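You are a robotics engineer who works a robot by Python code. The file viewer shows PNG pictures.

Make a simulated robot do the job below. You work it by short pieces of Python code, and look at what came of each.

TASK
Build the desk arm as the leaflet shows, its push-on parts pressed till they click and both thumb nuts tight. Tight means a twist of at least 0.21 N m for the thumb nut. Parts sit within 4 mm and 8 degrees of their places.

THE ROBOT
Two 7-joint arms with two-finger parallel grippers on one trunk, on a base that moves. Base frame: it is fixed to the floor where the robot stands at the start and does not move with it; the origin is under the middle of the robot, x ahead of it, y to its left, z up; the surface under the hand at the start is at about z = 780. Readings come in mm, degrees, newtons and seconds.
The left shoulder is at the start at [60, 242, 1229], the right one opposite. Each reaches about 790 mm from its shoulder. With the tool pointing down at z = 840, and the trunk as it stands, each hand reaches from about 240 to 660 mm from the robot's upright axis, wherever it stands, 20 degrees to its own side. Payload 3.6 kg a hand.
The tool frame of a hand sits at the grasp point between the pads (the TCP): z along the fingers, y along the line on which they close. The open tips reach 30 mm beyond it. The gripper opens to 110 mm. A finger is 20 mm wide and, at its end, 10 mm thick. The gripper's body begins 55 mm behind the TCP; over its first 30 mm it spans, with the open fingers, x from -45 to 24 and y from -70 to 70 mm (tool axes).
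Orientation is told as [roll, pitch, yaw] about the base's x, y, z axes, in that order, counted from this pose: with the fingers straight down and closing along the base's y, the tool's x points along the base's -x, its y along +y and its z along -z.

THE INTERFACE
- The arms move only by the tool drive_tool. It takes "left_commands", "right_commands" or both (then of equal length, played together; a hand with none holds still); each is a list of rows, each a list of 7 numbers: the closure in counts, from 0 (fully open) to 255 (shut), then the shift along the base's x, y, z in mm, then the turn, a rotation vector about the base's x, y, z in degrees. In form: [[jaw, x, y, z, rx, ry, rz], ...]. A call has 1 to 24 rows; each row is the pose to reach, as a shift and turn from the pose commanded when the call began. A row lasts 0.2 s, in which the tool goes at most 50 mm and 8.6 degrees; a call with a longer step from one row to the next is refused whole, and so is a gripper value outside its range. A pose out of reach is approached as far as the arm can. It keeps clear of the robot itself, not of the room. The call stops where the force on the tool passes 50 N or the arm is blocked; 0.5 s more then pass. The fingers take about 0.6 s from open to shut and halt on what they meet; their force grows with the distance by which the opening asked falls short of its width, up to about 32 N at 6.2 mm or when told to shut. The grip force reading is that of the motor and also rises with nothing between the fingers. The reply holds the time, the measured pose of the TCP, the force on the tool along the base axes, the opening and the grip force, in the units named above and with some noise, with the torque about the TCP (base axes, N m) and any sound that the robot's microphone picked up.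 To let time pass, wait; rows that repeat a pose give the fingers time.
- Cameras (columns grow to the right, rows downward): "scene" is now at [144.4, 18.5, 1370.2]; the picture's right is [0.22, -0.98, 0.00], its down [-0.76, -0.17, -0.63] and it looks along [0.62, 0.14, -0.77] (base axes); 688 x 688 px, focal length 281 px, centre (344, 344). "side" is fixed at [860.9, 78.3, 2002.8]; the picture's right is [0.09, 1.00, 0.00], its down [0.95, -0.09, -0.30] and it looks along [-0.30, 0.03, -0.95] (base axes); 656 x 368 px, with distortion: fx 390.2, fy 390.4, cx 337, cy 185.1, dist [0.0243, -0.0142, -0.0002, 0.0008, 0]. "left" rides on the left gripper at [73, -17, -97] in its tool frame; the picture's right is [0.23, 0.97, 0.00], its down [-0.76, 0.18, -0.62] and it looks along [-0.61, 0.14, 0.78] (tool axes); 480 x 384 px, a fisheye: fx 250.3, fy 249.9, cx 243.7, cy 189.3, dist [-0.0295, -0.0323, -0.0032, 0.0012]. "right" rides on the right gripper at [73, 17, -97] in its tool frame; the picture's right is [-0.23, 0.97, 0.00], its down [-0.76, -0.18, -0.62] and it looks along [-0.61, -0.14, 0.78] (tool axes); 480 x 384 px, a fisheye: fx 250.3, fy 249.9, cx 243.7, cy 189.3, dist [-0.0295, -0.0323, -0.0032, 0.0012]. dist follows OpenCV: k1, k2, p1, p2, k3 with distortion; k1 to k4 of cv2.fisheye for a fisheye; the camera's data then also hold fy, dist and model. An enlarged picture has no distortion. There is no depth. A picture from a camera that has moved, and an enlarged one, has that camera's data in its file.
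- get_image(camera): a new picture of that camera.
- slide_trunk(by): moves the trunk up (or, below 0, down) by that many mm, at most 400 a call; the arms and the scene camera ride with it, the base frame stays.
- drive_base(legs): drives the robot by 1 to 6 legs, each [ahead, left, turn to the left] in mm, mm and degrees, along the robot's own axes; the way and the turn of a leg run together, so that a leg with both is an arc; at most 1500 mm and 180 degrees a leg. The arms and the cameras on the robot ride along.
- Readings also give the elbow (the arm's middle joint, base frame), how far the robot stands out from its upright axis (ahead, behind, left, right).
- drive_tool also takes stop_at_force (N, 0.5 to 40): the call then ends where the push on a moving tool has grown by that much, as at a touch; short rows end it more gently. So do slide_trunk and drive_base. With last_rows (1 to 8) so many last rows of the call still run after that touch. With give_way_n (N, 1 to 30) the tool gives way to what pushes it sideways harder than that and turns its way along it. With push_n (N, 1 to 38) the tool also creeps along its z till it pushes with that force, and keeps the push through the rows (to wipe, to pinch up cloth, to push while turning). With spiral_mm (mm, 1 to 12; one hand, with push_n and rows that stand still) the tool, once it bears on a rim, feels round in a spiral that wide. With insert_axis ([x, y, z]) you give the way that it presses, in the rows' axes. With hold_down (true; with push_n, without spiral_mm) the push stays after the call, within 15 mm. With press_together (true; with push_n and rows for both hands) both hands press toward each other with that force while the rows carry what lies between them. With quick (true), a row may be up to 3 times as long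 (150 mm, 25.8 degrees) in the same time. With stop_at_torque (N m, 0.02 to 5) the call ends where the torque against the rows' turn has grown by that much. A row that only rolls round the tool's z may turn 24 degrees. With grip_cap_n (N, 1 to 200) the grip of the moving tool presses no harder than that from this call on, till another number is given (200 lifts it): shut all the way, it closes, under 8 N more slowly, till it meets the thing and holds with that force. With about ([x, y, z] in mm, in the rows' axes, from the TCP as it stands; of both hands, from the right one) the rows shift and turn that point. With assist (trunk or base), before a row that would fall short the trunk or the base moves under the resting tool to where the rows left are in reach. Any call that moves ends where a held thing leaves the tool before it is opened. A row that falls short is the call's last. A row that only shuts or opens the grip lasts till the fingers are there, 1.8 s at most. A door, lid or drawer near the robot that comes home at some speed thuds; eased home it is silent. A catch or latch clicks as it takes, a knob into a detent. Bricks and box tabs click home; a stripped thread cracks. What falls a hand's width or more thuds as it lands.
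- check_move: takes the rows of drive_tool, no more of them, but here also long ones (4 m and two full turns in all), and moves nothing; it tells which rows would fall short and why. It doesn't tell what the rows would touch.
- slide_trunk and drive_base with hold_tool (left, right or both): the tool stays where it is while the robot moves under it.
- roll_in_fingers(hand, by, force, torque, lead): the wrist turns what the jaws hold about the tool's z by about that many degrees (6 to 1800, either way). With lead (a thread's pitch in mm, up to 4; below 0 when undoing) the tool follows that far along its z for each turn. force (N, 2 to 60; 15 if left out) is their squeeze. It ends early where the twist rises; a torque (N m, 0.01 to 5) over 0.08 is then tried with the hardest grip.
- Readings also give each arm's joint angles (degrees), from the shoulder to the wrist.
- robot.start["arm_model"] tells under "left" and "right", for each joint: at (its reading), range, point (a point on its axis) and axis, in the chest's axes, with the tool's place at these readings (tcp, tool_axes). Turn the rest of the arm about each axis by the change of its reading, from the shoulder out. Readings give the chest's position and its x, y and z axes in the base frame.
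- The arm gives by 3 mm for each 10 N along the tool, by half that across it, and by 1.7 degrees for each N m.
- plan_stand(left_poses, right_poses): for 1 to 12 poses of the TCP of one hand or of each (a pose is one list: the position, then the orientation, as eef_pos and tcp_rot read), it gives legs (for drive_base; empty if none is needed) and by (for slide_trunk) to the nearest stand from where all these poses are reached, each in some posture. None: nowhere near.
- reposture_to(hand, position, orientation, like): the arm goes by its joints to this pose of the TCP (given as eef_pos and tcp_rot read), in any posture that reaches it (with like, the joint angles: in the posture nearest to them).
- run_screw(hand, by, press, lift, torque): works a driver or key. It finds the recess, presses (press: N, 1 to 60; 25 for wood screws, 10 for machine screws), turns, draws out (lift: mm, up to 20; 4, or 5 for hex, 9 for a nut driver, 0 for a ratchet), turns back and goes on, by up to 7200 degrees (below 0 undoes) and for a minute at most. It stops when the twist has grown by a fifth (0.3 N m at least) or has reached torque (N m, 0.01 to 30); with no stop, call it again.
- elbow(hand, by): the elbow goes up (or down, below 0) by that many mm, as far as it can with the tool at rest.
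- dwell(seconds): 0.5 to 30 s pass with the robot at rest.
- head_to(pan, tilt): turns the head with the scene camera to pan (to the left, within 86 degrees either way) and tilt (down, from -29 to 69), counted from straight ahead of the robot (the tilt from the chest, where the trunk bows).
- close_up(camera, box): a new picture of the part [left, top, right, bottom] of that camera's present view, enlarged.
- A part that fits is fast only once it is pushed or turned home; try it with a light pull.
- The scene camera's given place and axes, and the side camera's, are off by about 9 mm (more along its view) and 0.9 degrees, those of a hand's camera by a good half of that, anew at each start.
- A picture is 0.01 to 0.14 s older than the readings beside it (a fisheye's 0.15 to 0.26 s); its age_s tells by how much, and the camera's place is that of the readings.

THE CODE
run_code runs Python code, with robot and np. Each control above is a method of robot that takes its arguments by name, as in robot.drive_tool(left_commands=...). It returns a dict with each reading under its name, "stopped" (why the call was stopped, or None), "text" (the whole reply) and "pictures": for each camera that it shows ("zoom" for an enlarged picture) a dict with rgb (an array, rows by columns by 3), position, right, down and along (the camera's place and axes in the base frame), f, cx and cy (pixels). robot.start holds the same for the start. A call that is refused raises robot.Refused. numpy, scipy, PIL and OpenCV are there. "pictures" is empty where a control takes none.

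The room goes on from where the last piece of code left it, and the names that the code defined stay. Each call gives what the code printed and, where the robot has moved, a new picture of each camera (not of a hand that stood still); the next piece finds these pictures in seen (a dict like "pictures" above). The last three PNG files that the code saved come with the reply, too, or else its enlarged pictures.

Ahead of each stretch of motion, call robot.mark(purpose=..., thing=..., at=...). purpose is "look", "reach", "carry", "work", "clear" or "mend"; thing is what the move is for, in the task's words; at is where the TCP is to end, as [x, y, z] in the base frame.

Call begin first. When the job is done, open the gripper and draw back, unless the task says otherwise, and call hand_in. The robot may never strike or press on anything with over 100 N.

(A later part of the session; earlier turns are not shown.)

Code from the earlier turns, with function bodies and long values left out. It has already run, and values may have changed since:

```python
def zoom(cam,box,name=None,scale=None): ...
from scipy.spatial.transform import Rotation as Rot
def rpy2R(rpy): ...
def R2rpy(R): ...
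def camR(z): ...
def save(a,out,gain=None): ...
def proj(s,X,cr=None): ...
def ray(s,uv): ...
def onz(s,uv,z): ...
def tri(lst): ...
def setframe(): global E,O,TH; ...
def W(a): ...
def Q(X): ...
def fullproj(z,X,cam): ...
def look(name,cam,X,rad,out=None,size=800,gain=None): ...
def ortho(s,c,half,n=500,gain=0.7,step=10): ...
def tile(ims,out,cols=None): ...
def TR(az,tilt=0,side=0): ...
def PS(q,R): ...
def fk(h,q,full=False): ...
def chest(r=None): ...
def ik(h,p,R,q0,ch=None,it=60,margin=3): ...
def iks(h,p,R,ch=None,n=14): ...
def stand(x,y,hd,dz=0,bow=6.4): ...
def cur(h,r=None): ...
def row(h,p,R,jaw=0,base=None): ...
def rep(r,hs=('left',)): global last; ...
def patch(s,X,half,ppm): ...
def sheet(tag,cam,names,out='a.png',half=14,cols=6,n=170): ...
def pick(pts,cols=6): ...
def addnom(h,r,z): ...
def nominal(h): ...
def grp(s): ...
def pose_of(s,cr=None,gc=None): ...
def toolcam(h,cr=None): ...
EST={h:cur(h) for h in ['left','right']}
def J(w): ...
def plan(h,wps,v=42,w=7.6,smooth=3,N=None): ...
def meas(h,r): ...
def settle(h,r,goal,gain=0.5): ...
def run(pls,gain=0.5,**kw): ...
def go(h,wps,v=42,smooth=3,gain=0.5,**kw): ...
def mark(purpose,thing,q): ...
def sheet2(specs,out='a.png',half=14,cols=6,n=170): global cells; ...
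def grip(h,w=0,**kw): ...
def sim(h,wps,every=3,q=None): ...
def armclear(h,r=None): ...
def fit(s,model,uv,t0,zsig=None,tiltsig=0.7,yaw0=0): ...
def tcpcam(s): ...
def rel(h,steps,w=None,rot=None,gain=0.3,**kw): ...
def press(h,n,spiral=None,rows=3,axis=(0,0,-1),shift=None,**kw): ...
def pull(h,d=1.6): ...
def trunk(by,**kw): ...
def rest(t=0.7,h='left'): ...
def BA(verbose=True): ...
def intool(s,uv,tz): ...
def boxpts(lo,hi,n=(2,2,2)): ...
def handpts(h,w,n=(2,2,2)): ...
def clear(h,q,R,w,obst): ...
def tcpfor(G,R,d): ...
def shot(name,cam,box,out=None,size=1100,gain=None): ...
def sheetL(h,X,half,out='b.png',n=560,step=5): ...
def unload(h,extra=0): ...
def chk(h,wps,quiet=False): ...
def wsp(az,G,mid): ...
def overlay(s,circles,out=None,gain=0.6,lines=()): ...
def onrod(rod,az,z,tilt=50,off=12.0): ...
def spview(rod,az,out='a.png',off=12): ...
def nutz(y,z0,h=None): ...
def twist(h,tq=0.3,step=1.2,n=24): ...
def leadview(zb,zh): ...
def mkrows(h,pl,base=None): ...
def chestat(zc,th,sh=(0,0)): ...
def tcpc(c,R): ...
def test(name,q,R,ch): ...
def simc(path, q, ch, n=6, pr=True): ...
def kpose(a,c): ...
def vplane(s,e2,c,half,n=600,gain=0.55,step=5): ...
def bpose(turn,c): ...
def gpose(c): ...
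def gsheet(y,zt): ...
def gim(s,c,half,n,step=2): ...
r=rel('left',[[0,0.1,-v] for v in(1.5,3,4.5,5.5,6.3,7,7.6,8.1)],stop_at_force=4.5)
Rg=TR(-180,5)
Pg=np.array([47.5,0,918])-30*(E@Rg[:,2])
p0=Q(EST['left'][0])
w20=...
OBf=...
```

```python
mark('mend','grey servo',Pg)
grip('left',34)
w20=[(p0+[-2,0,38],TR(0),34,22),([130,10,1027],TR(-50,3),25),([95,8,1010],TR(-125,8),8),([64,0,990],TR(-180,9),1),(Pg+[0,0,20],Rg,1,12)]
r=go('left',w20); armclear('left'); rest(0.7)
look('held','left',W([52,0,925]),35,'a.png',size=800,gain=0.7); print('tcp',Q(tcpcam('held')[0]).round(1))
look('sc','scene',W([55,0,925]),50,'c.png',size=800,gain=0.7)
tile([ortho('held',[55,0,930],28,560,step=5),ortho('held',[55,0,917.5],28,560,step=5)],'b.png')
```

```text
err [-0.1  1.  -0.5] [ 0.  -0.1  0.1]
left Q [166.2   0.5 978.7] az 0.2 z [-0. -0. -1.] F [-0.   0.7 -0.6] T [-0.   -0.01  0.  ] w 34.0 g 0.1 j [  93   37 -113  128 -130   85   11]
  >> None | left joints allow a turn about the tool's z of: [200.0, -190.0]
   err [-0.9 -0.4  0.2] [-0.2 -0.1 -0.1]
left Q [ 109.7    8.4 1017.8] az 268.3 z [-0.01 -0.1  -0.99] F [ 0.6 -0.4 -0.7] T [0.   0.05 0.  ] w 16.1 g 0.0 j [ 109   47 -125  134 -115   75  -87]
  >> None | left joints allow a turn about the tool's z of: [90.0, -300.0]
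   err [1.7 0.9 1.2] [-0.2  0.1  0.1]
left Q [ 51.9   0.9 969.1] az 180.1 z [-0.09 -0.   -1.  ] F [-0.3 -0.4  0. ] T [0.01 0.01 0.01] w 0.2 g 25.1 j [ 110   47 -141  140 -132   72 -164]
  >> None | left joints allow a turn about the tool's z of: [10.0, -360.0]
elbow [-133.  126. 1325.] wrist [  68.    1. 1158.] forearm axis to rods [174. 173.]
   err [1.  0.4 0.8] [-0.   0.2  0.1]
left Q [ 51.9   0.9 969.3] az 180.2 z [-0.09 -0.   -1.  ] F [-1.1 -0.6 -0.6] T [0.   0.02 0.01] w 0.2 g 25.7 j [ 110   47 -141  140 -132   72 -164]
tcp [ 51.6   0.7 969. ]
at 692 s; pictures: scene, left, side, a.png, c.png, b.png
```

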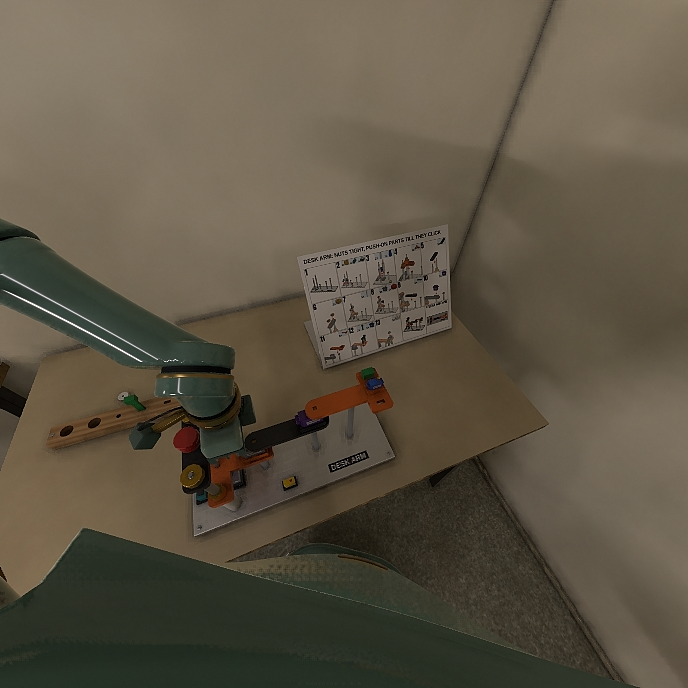

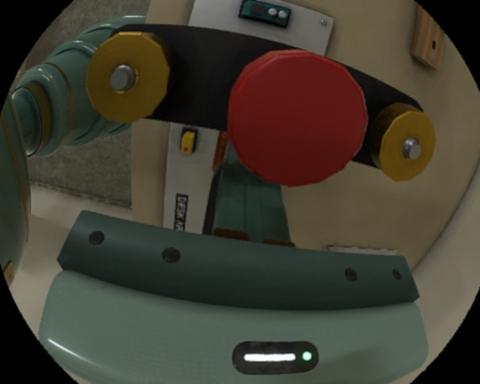

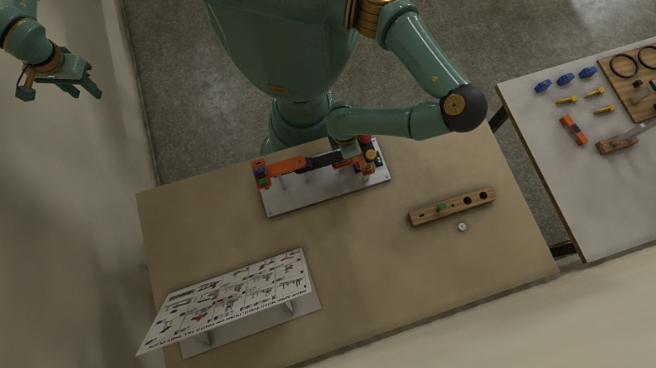

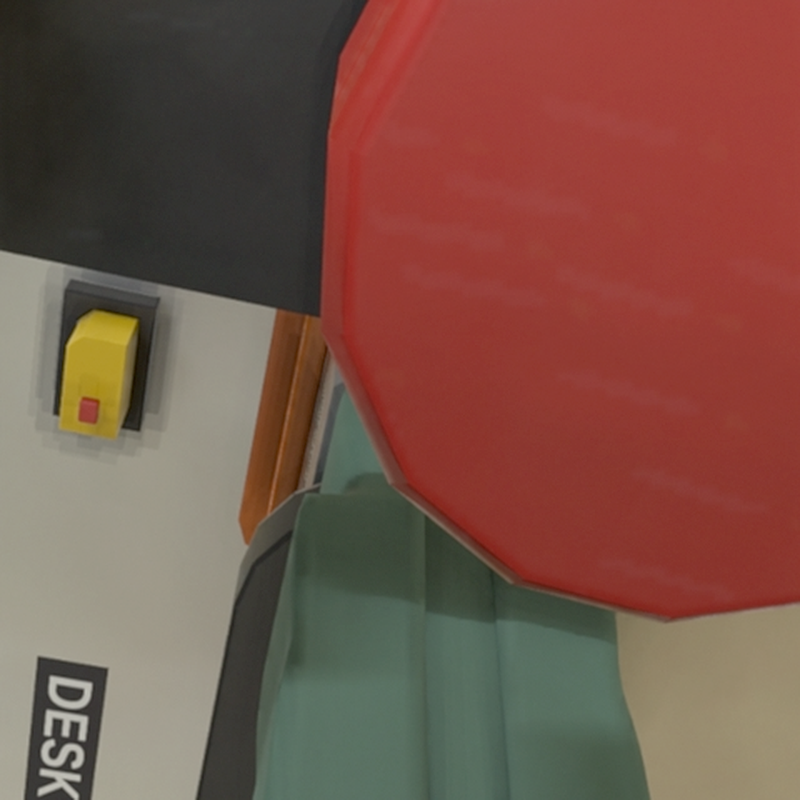

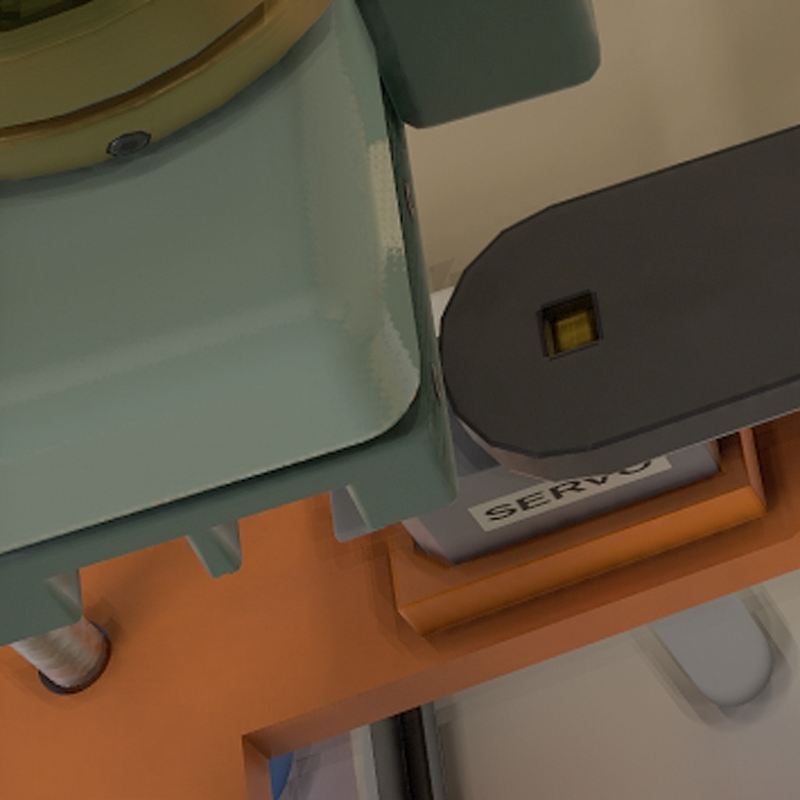

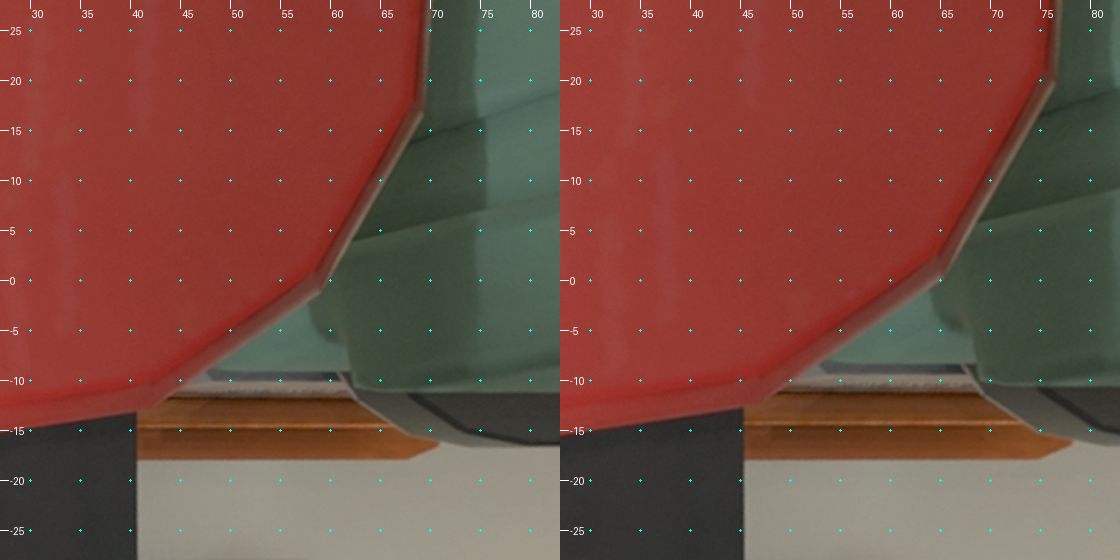

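```python
r=rel('left',[[-1.5,-0.3,-2],[-2.5,-0.6,-5]]+[[-2.5,-0.6,-v] for v in(9,13,16,18.5,20.5,22,23.3,24.3)],stop_at_force=6)
look('sc','scene',W([55,0,925]),50,'c.png',size=700,gain=0.7)
```

```text
err [-1.7 -0.4  7.4] [-0.   0.1  0.1]
left Q [ 47.4  -0.2 952.1] az 180.2 z [-0.09 -0.   -1.  ] F [-0.9 -0.3  0.2] T [-0.   -0.01 -0.01] w 0.2 g 24.9 j [ 107   46 -142  139 -135   71 -162]
  >> stopped in row 8 (left hand): the force on the tool changed by as much as was asked; the commanded pose now lies on the row's line, as far along as the tool got | left joints allow a turn about the tool's z of: [10.0, -360.0] / heard: snap / stopped in row 8 (left hand): the force on the tool changed by as much as was asked; the commanded pose now lies on the row's line, as far along as the tool got
at 694 s; pictures: scene, left, side, c.png
```

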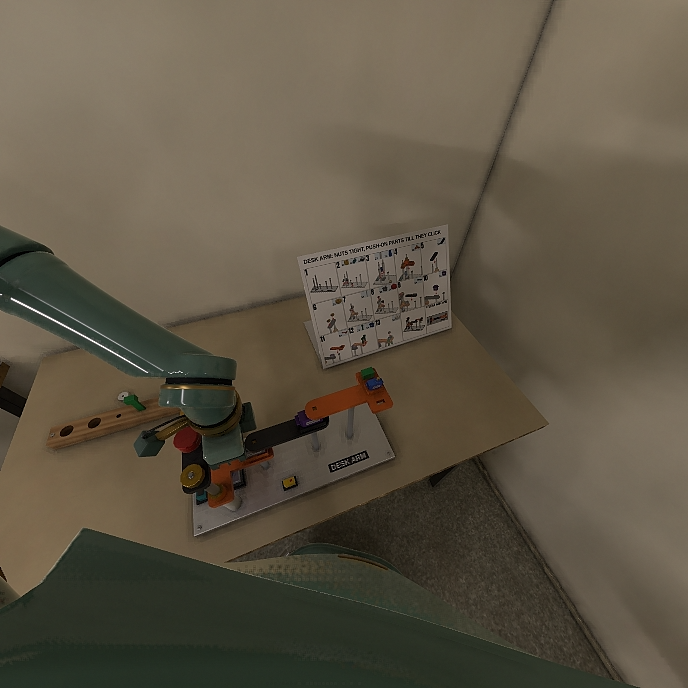

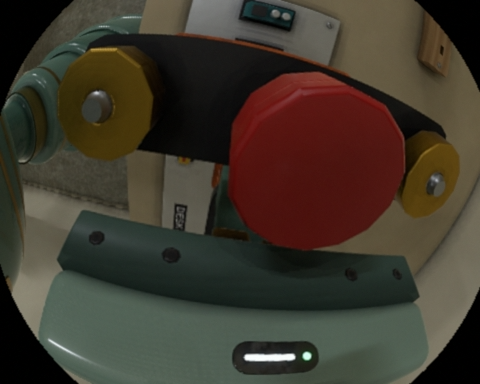

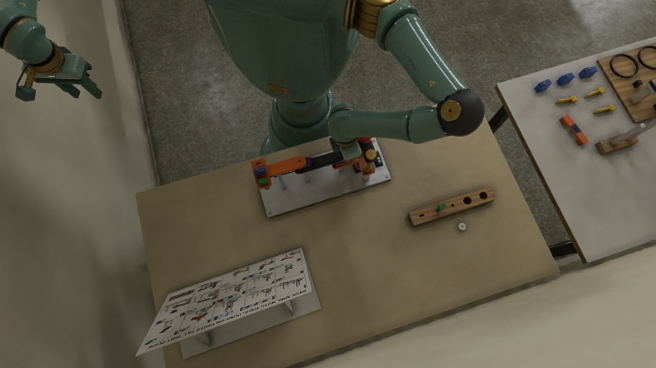

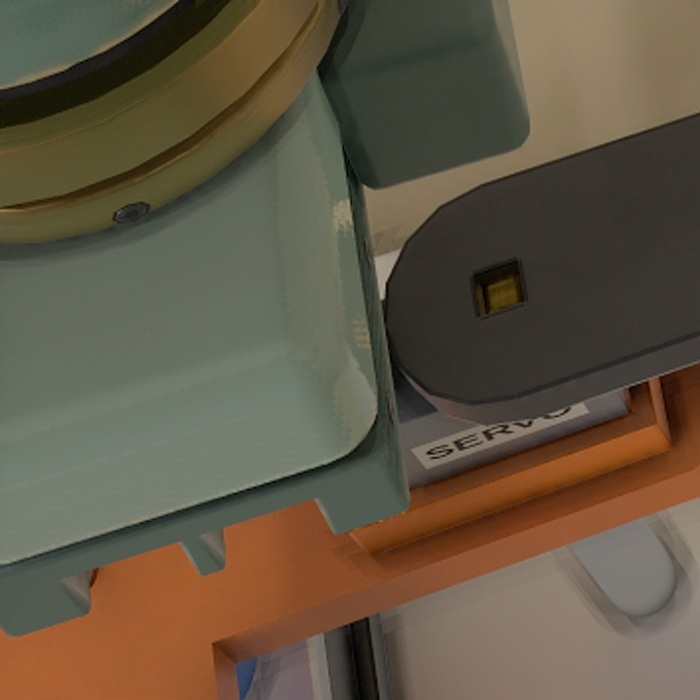

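```python
G2=np.array([-179.8,225.2,877.5])
p0=Q(EST['left'][0])
w21=[(p0+[0,0,18],Rg,1,14),([64,3,990],TR(-177,9),6),([80,60,1012],TR(-150,5),20),([20,150,1010],TR(-112,0),34),([-120,215,950],TR(-92),38),(G2+[0,0,45],TR(-90),38),(G2+[0,0,28],TR(-90),38,14)]
ok=chk('left',w21+[(G2,TR(-90),34)]); q=sim('left',w21+[(G2,TR(-90),34)],2)
q2=simc([(G2,TR(-90)),(G2+[0,0,45],TR(-90)),([-20,205,1020],TR(-90)),([200,110,1098],TR(-90)),([305.9,-29.5,1110],TR(-90)),([305.9,-29.5,1012],TR(-90))],q,chest())
for p_,R_,j_ in plan('left',w21)[::2]:
    c=clear('left',Q(p_),R_,10,OBf)
    if c: print(Q(p_).round(),c)
```

```text
left 20 rows: every row is in reach
0 [ 47.  -0. 957.] [ 108.   47. -142.  140. -134.   71. -162.] e0.000 [-132.  128. 1316.]
2 [ 60.   8. 984.] [ 112.   46. -138.  139. -125.   75. -163.] e0.000 [-126.  126. 1334.]
4 [  73.   36. 1003.] [ 114.   48. -134.  134. -118.   77. -160.] e0.000 [-140.  122. 1341.]
6 [  72.   69. 1011.] [ 115.   53. -133.  129. -115.   77. -155.] e0.000 [-167.  115. 1338.]
8 [  51.  104. 1011.] [ 116.   60. -134.  126. -116.   78. -149.] e0.000 [-202.  103. 1330.]
10 [  24.  139. 1008.] [ 117.   67. -135.  122. -116.   78. -144.] e0.000 [-232.   89. 1320.]
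12 [-30. 173. 988.] [ 117.   75. -137.  116. -117.   77. -145.] e0.000 [-268.   65. 1303.]
14 [-102.  205.  958.] [ 116.   82. -139.  106. -116.   73. -149.] e0.000 [-296.   40. 1285.]
16 [-164.  223.  926.] [ 112.   86. -141.   96. -111.   66. -155.] e0.000 [-307.   28. 1275.]
18 [-180.  225.  888.] [ 105.   81. -143.   90. -103.   55. -155.] e0.000 [-293.   43. 1273.]
19 [-180.  225.  878.] [ 103.   80. -144.   89. -100.   52. -154.] e0.001 [-287.   49. 1271.]
   [-180.  225.  922.] [ 113.   87. -142.   94. -110.   66. -158.] 0.0005 [-311.   23. 1273.]
   [ -20  205 1020] [ 120.   72. -135.  110. -113.   81. -136.] 0.0 [-255.   74. 1315.]
   [ 200  110 1098] [ 116.   37. -117.  109. -102.   85. -106.] 0.0001 [ -77.  123. 1372.]
   [ 306.  -30. 1110.] [ 114.   12. -107.  107. -100.   86.  -83.] 0.0 [  55.   92. 1378.]
   [ 306.  -30. 1012.] [ 103.    9. -114.  105. -109.   78.  -77.] 0.0 [  74.   97. 1319.]
[ 47.  -0. 957.] {'body/knob': 12.7, 'body/nutA': 17.3, 'body/nutB': 17.5, 'f-1/knob': 18.2, 'f-1/bar0': 17.2, 'f-1/bar2': 18.1, 'f-1/link': 6.6, 'g-1/knob': 18.9, 'g-1/bar0': 17.9, 'g-1/bar2': 17.9, 'g-1/link': 16.2, 'f1/knob': 18.0, 'f1/bar0': 17.0, 'f1/bar1': 18.2, 'f1/link': 6.5, 'g1/knob': 18.8, 'g1/bar0': 17.8, 'g1/bar1': 17.9, 'g1/link': 16.2}
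at 694 s; pictures: scene, side
```

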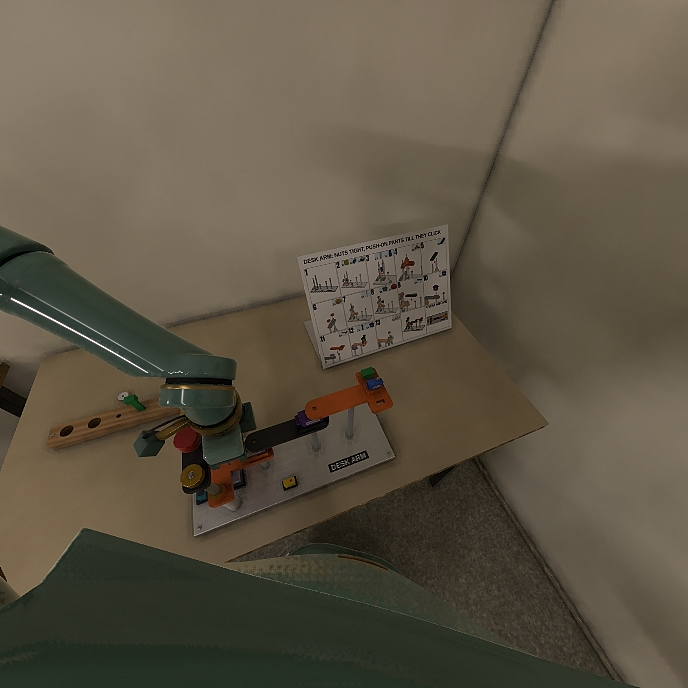

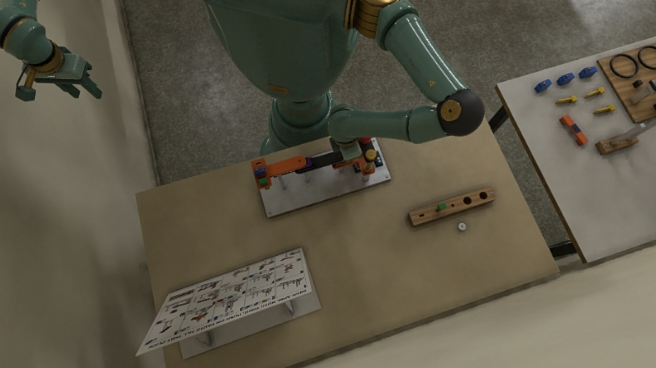

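```python
mark('reach','green finger',G2)
go('left',w21); rest(0.7)
look('held','left',W([-180,225,850]),40,size=800); print('tcp',Q(tcpcam('held')[0]).round(1))
look('m1','scene',W([190,0,950]),150,'a.png',size=1300); look('s1','scene',W([305,0,985]),55,size=1000); look('s2','side',W([305,0,985]),50,size=1100)
tile([ortho('held',[-180,225,860],22,500,step=5),ortho('held',[-180,225,807],22,500,step=5),ortho('s1',[305,0,978.5],45,500,step=5),ortho('s2',[305,0,978.5],45,500,step=5)],'b.png',2)
```

```text
err [ 1.1 -0.8 -1. ] [ 0.3 -0.1 -0. ]
left Q [-178.7  224.4  904.5] az 270.0 z [ 0.    0.01 -1.  ] F [ 0.1 -0.6  0.3] T [-0.01 -0.01 -0.01] w 38.0 g 0.2 j [  97   86 -129   93 -109   62 -157]
  >> None | left joints allow a turn about the tool's z of: [10.0, -330.0]
   err [ 0.7 -0.4 -0.2] [ 0.3 -0.1 -0.1]
left Q [-178.6  224.3  904.8] az 269.9 z [ 0.    0.01 -1.  ] F [ 0.   0.1 -0.5] T [-0.02 -0.04  0.01] w 38.0 g 0.1 j [  97   86 -129   93 -109   62 -157]
tcp [-178.8  224.5  904.9]
at 699 s; pictures: scene, left, side, a.png, b.png
```

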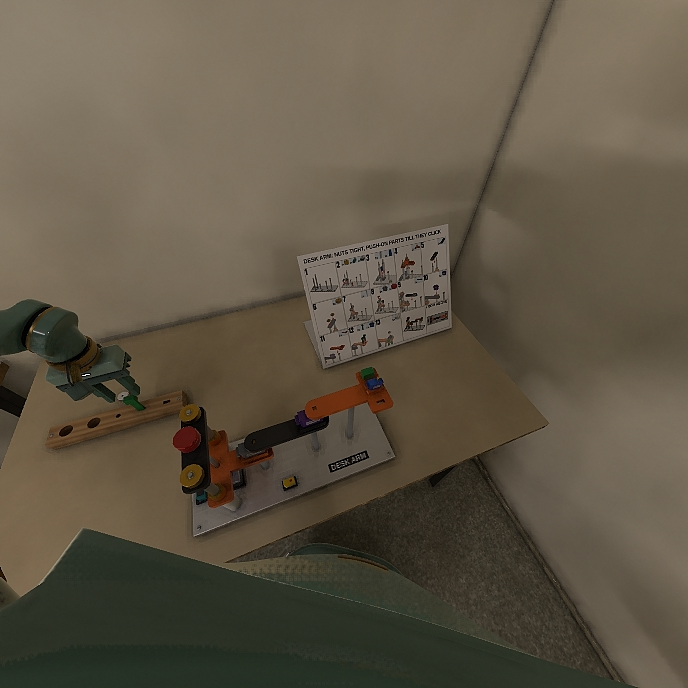

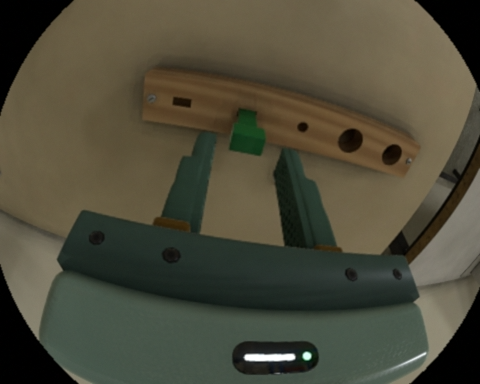

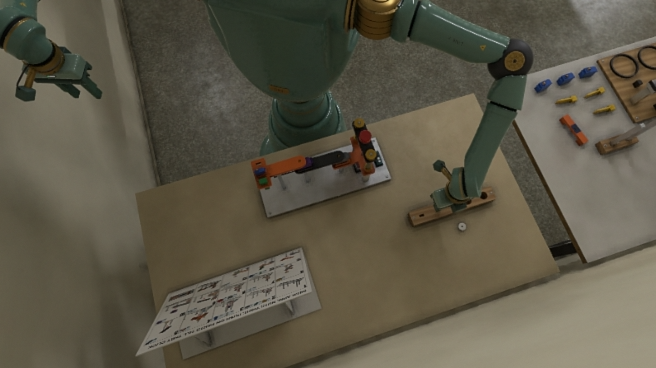

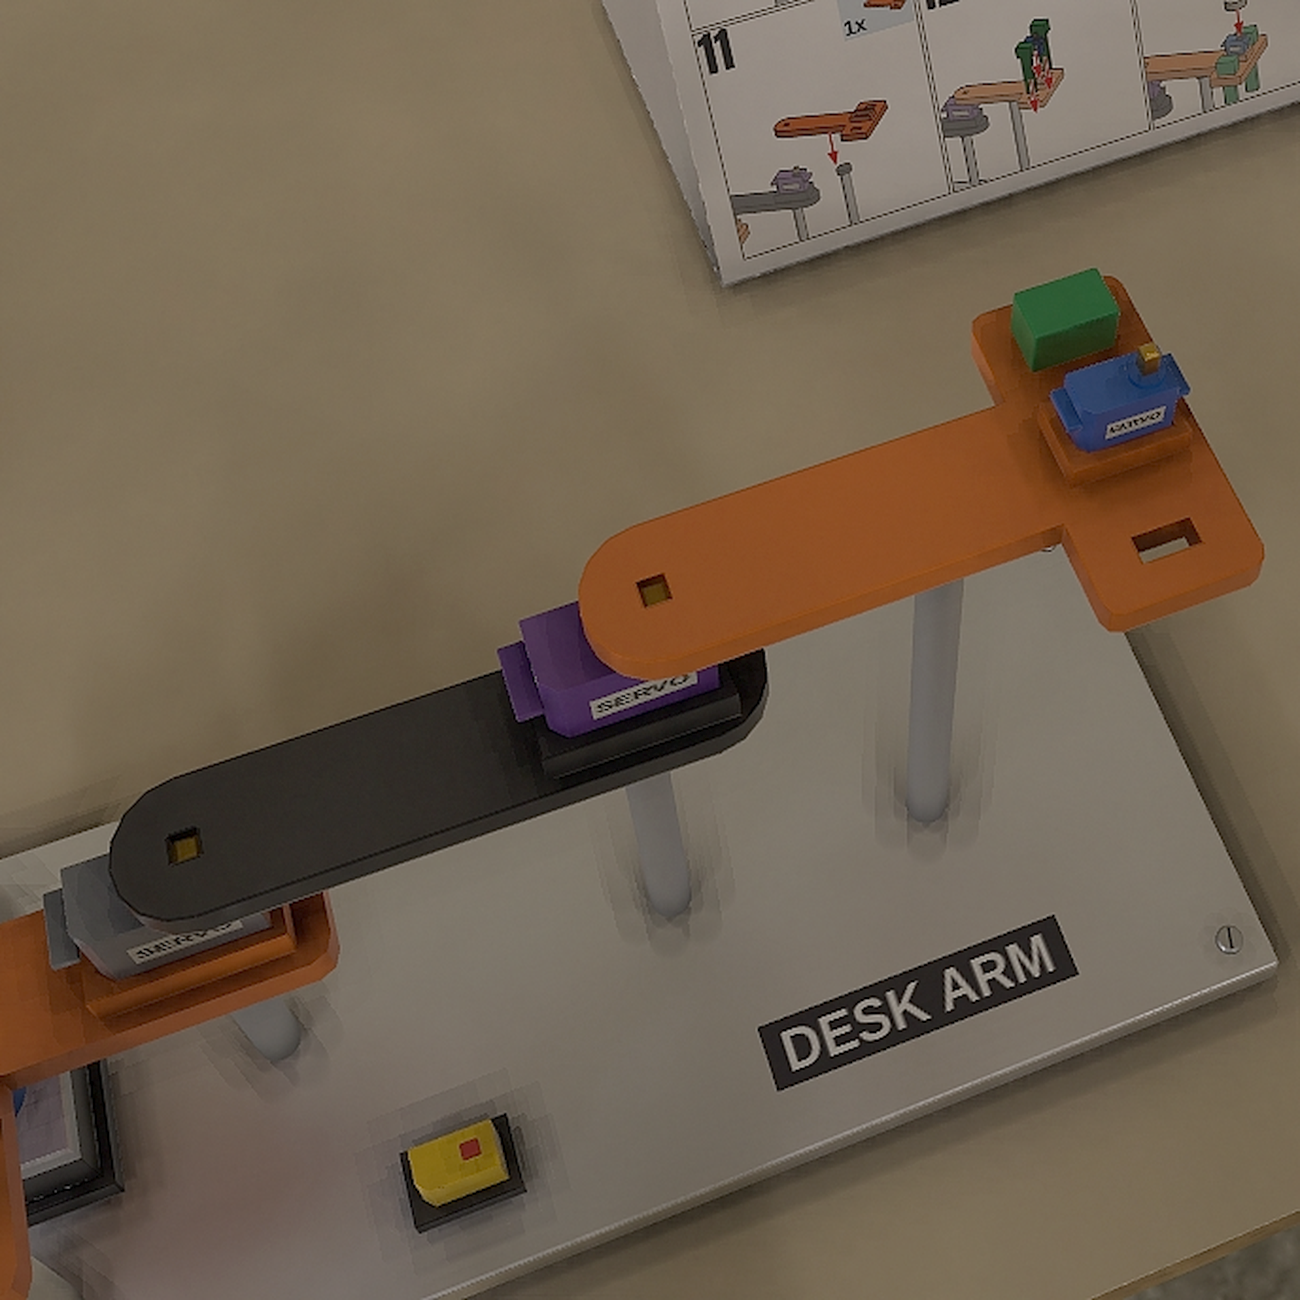

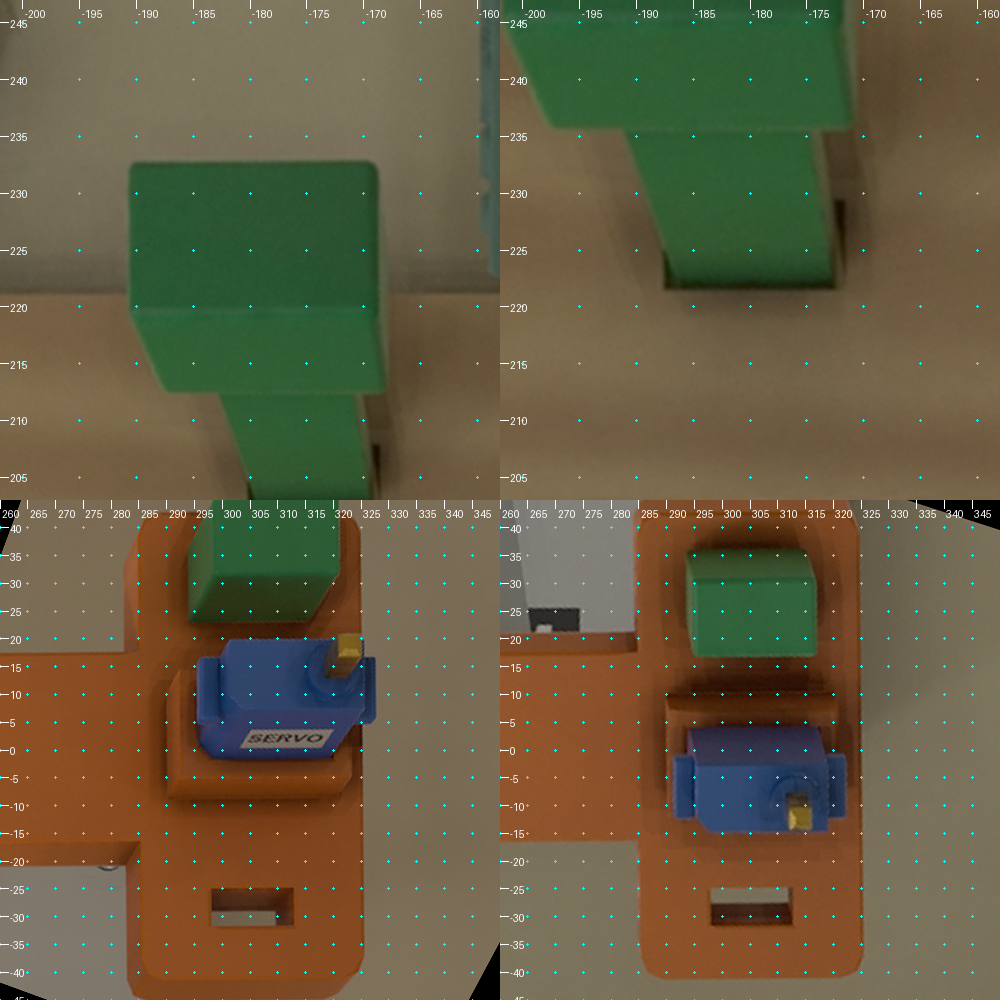

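```python
G2=np.array([-179.8,225.6,877.5])
go('left',[(G2+[0,0,8],TR(-90),34,14),(G2,TR(-90),31,6)]); r=grip('left',0)
gp,gR=EST['left']; gq=Q(gp)
look('g0','left',W([-180,225,845]),35,size=700)
gR2=Rot.from_euler('z',0.3,degrees=True).as_matrix()@gR
w22=[(gq+[0,0,18],gR,None,12),(gq+[0,0,45],gR,None,22),([-30,205,1020],gR),([190,100,1112],gR),([300,-26,1114],gR2),([305.3,-28.2,1092],gR2,None,20),([305.3,-28.2,1077],gR2,None,8)]
if 19<r['left_width']<23 and chk('left',w22+[([305.3,-28.2,1012],gR2)]):
    mark('carry','green finger',[305.3,-28.2,1012])
    go('left',w22); armclear('left'); rest(0.9)
    tc=Q(EST['left'][0]); print(tc)
    gsheet(-28,tc[2]-(gq[2]-786))
    look('h2','left',W([306,-28,1000]),40,'a.png',size=800)
```

```text
err [-0.8 -0.2 -1. ] [-0.1  0.2 -0.2]
left Q [-180.6  225.4  876.5] az 269.8 z [-0. -0. -1.] F [ 0.1 -0.1  0.4] T [-0.03 -0.02 -0.03] w 31.0 g 0.0 j [  92   82 -130   89 -104   56 -156]
  >> None | left joints allow a turn about the tool's z of: [10.0, -330.0]
   err [-0.5  0.  -0.2] [-0.   0.1 -0.1]
left Q [-180.7  225.5  876.8] az 269.8 z [-0. -0. -1.] F [ 0.  -0.4  1. ] T [-0.02  0.01 -0.02] w 20.8 g 31.4 j [  92   82 -130   89 -104   56 -156]
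  >> None | left joints allow a turn about the tool's z of: [10.0, -330.0]
left 24 rows: every row is in reach
   err [-0.1  1.   0.1] [-0.1 -0.2  0.2]
left Q [ 305.2  -27.2 1077.1] az -89.6 z [ 0. -0. -1.] F [ 0.2 -0.6 -0.8] T [-0.03  0.01  0.01] w 20.8 g 31.7 j [ 100   14  -99  107 -116   97  -85]
  >> None | left joints allow a turn about the tool's z of: [90.0, -280.0]
elbow [  53.  109. 1306.] wrist [ 306.  -28. 1267.] forearm axis to rods [339. 312.]
   err [-0.3  0.4  0.2] [-0.1 -0.1  0.1]
left Q [ 305.   -27.3 1077.2] az -89.6 z [ 0. -0. -1.] F [ 0.1  0.7 -0.8] T [0.01 0.04 0.  ] w 20.8 g 31.4 j [ 100   14  -99  107 -116   97  -85]
[ 305.07  -27.45 1077.14]
at 707 s; pictures: scene, left, side, b.png, a.png
```

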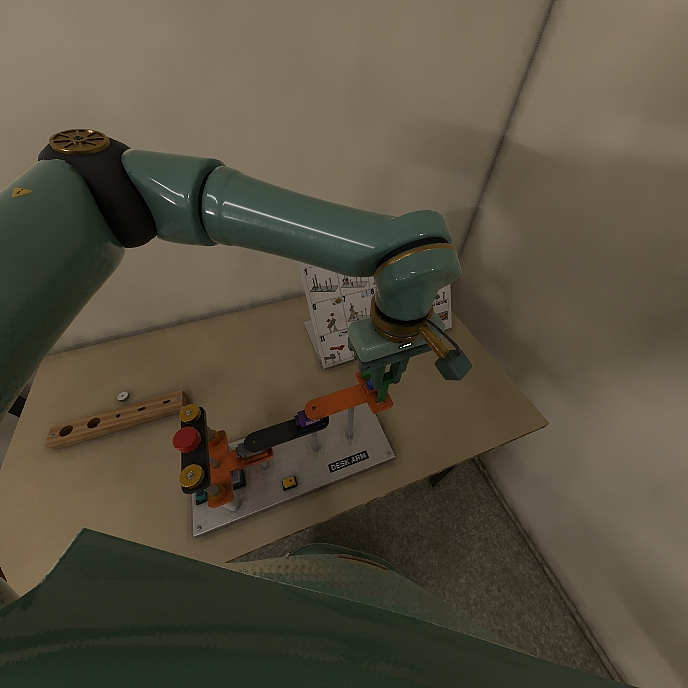

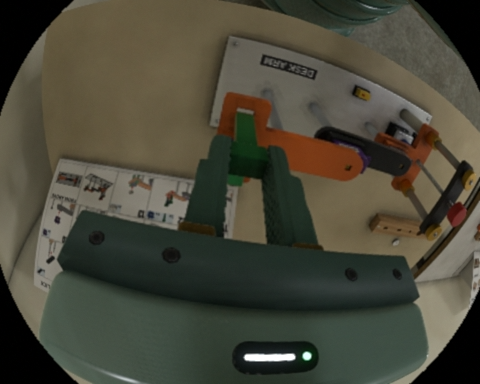

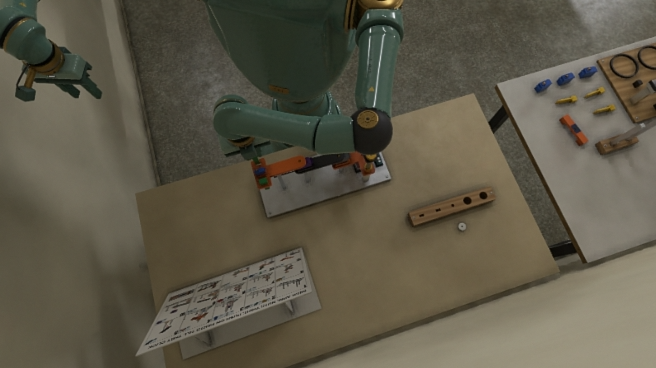

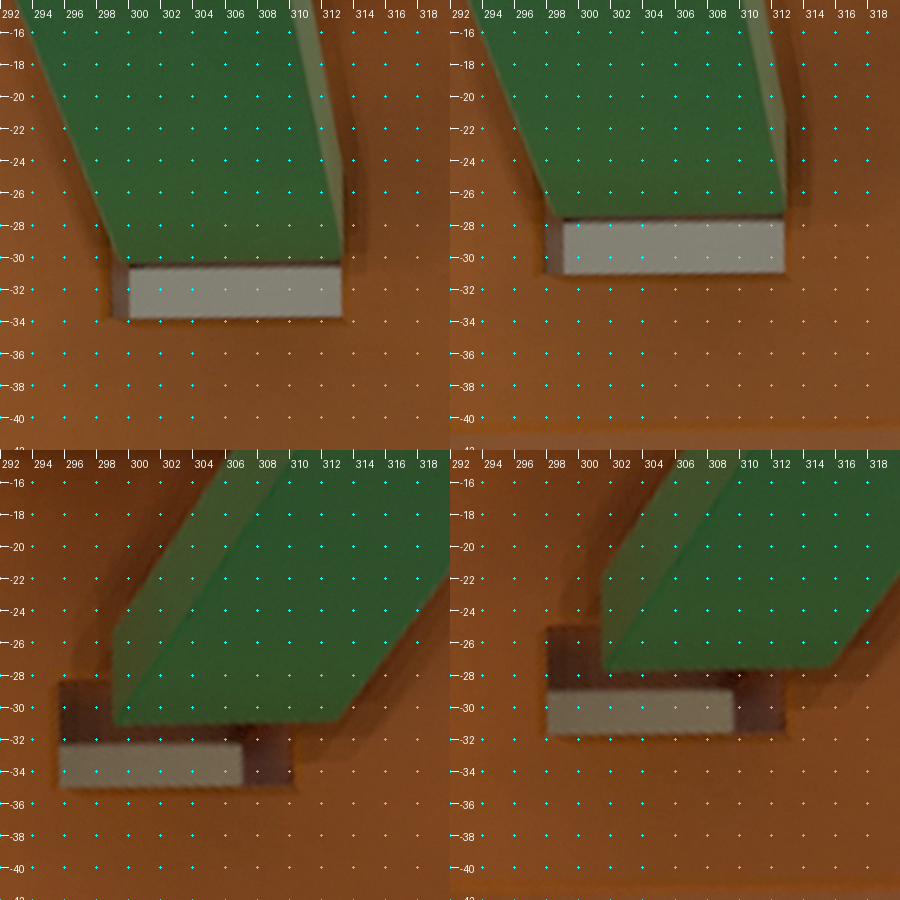

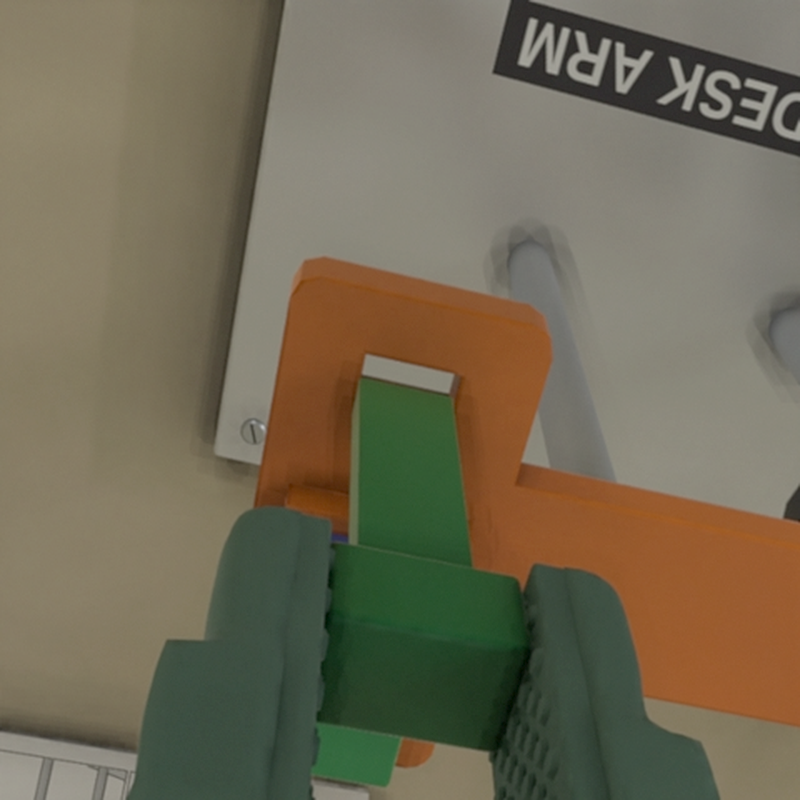

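```python
mark('work','green finger',[304.2,-27.8,1011.5])
r=rel('left',[[-0.9,-0.4,-v] for v in(1.5,3.5,5.2,6.5,7.7,9,10.5,13,17,22,27,32,37,42,47,52,56.5,60,62,63.3,64.3,65.1,65.8)],stop_at_force=3)
look('sc','scene',W([306,-25,990]),35,'c.png',size=700)
```

```text
err [ 0.1  0.1 32. ] [-0.  -0.1  0. ]
left Q [ 304.2  -27.7 1043.3] az -89.6 z [ 0. -0. -1.] F [ 0.9 -1.6  1.1] T [-0.01 -0.06  0.  ] w 20.8 g 31.9 j [  97   14 -101  107 -119   94  -83]
  >> stopped in row 14 (left hand): the force on the tool changed by as much as was asked; the commanded pose now lies on the row's line, as far along as the tool got | left joints allow a turn about the tool's z of: [90.0, -280.0] / stopped in row 14 (left hand): the force on the tool changed by as much as was asked; the commanded pose now lies on the row's line, as far along as the tool got
at 711 s; pictures: scene, left, side, c.png
```

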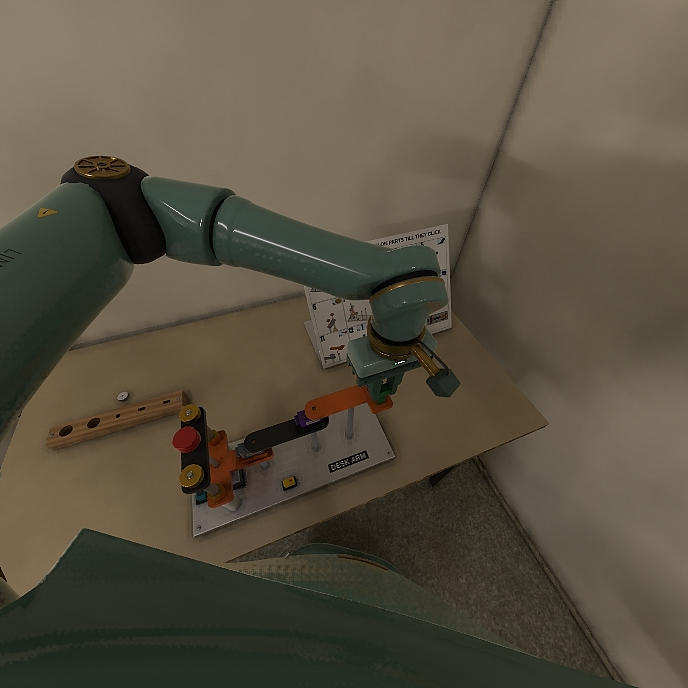

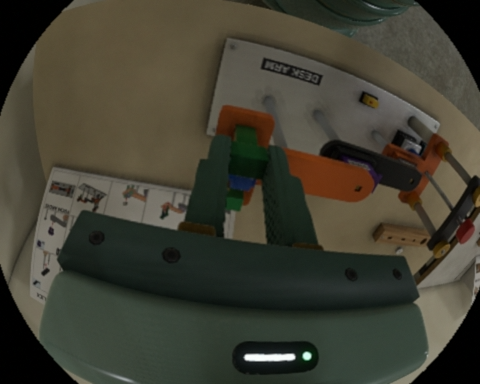

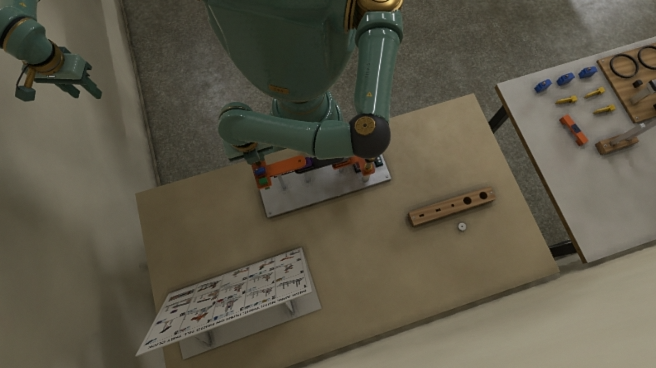

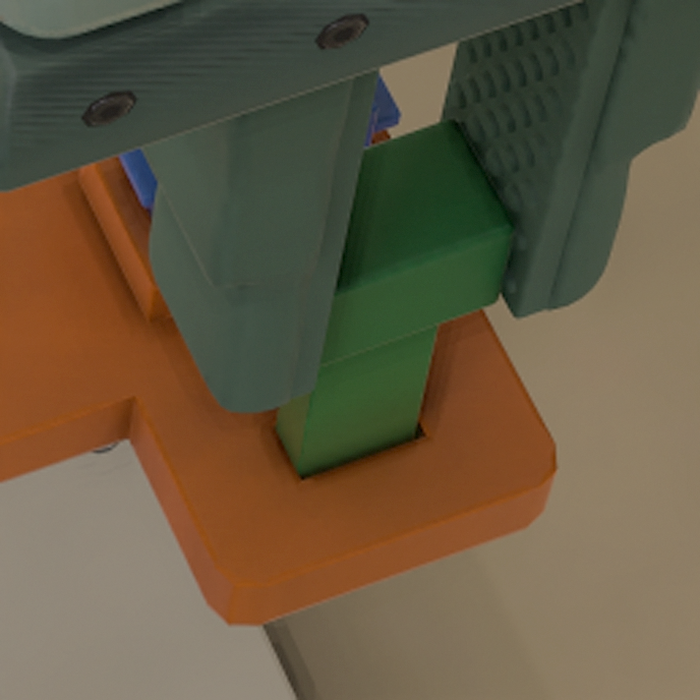

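```python
zs=[0,1.5,4,7,10,13,16,19,22,25,27.5,29.3,30.5,31.3,32]
r=rel('left',[[0.4+0.3*v/32,-0.7-0.5*v/32,-v] for v in zs],stop_at_force=3)
look('sc','scene',W([306,-25,990]),35,'c.png',size=700)
```

```text
err [0.1 0.1 0.5] [ 0.1  0.  -0.1]
left Q [ 305.   -28.8 1011.8] az -89.7 z [ 0. -0. -1.] F [ 1.9 -0.3 -0.5] T [-0.   -0.01  0.  ] w 20.8 g 31.9 j [  93   13 -104  105 -122   91  -82]
  >> None | left joints allow a turn about the tool's z of: [90.0, -280.0]
at 714 s; pictures: scene, left, side, c.png
```

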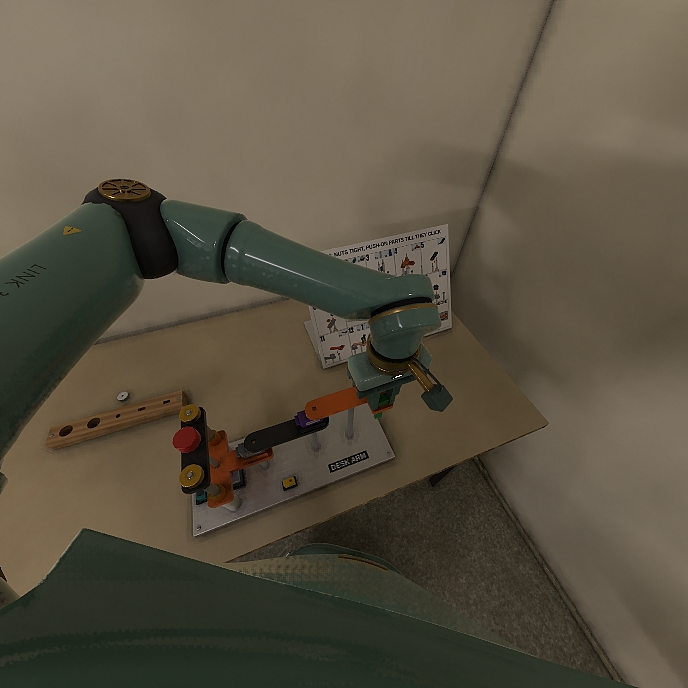

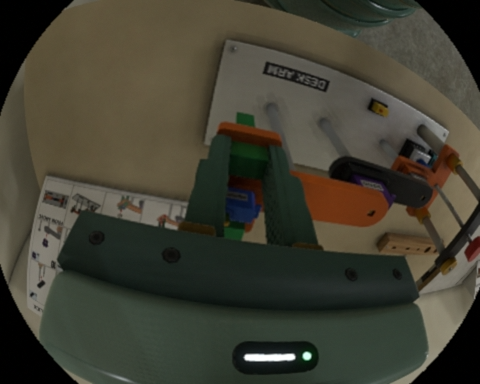

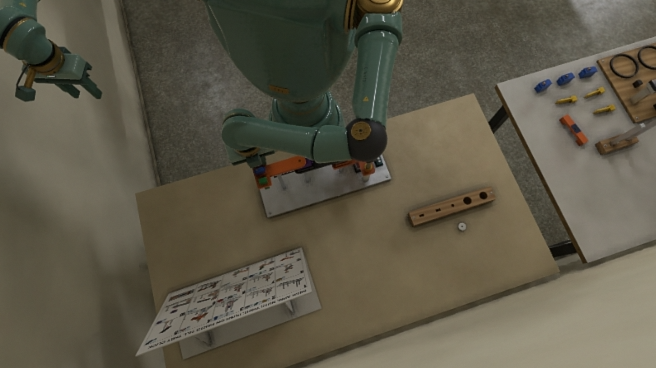

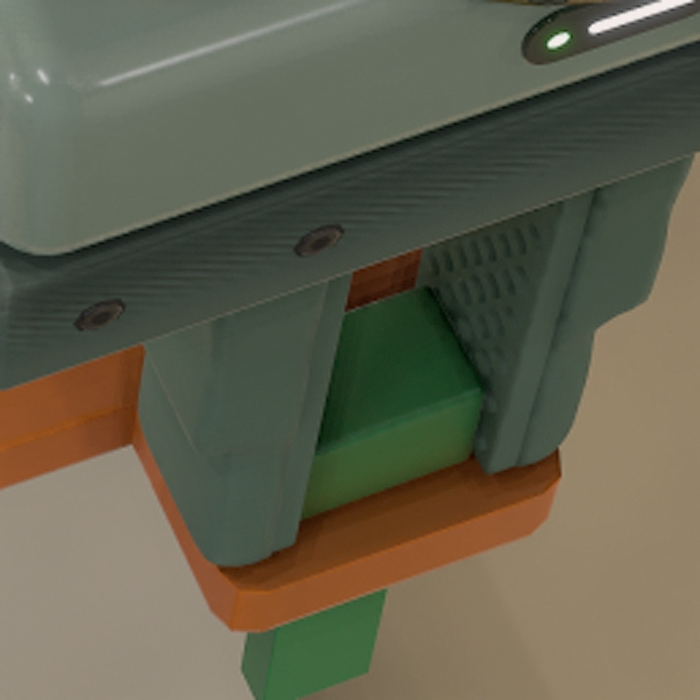

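```python
look('n1','side',W([-238,296,788]),20,size=1000); look('n2','scene',W([-238,296,786]),22,'a.png',size=800)
tile([ortho('n1',[-238,296,789],17,700,step=2),ortho('n2',[-238,296,789],17,700,step=2)],'b.png')
```

```text
at 714 s; pictures: a.png, b.png
```

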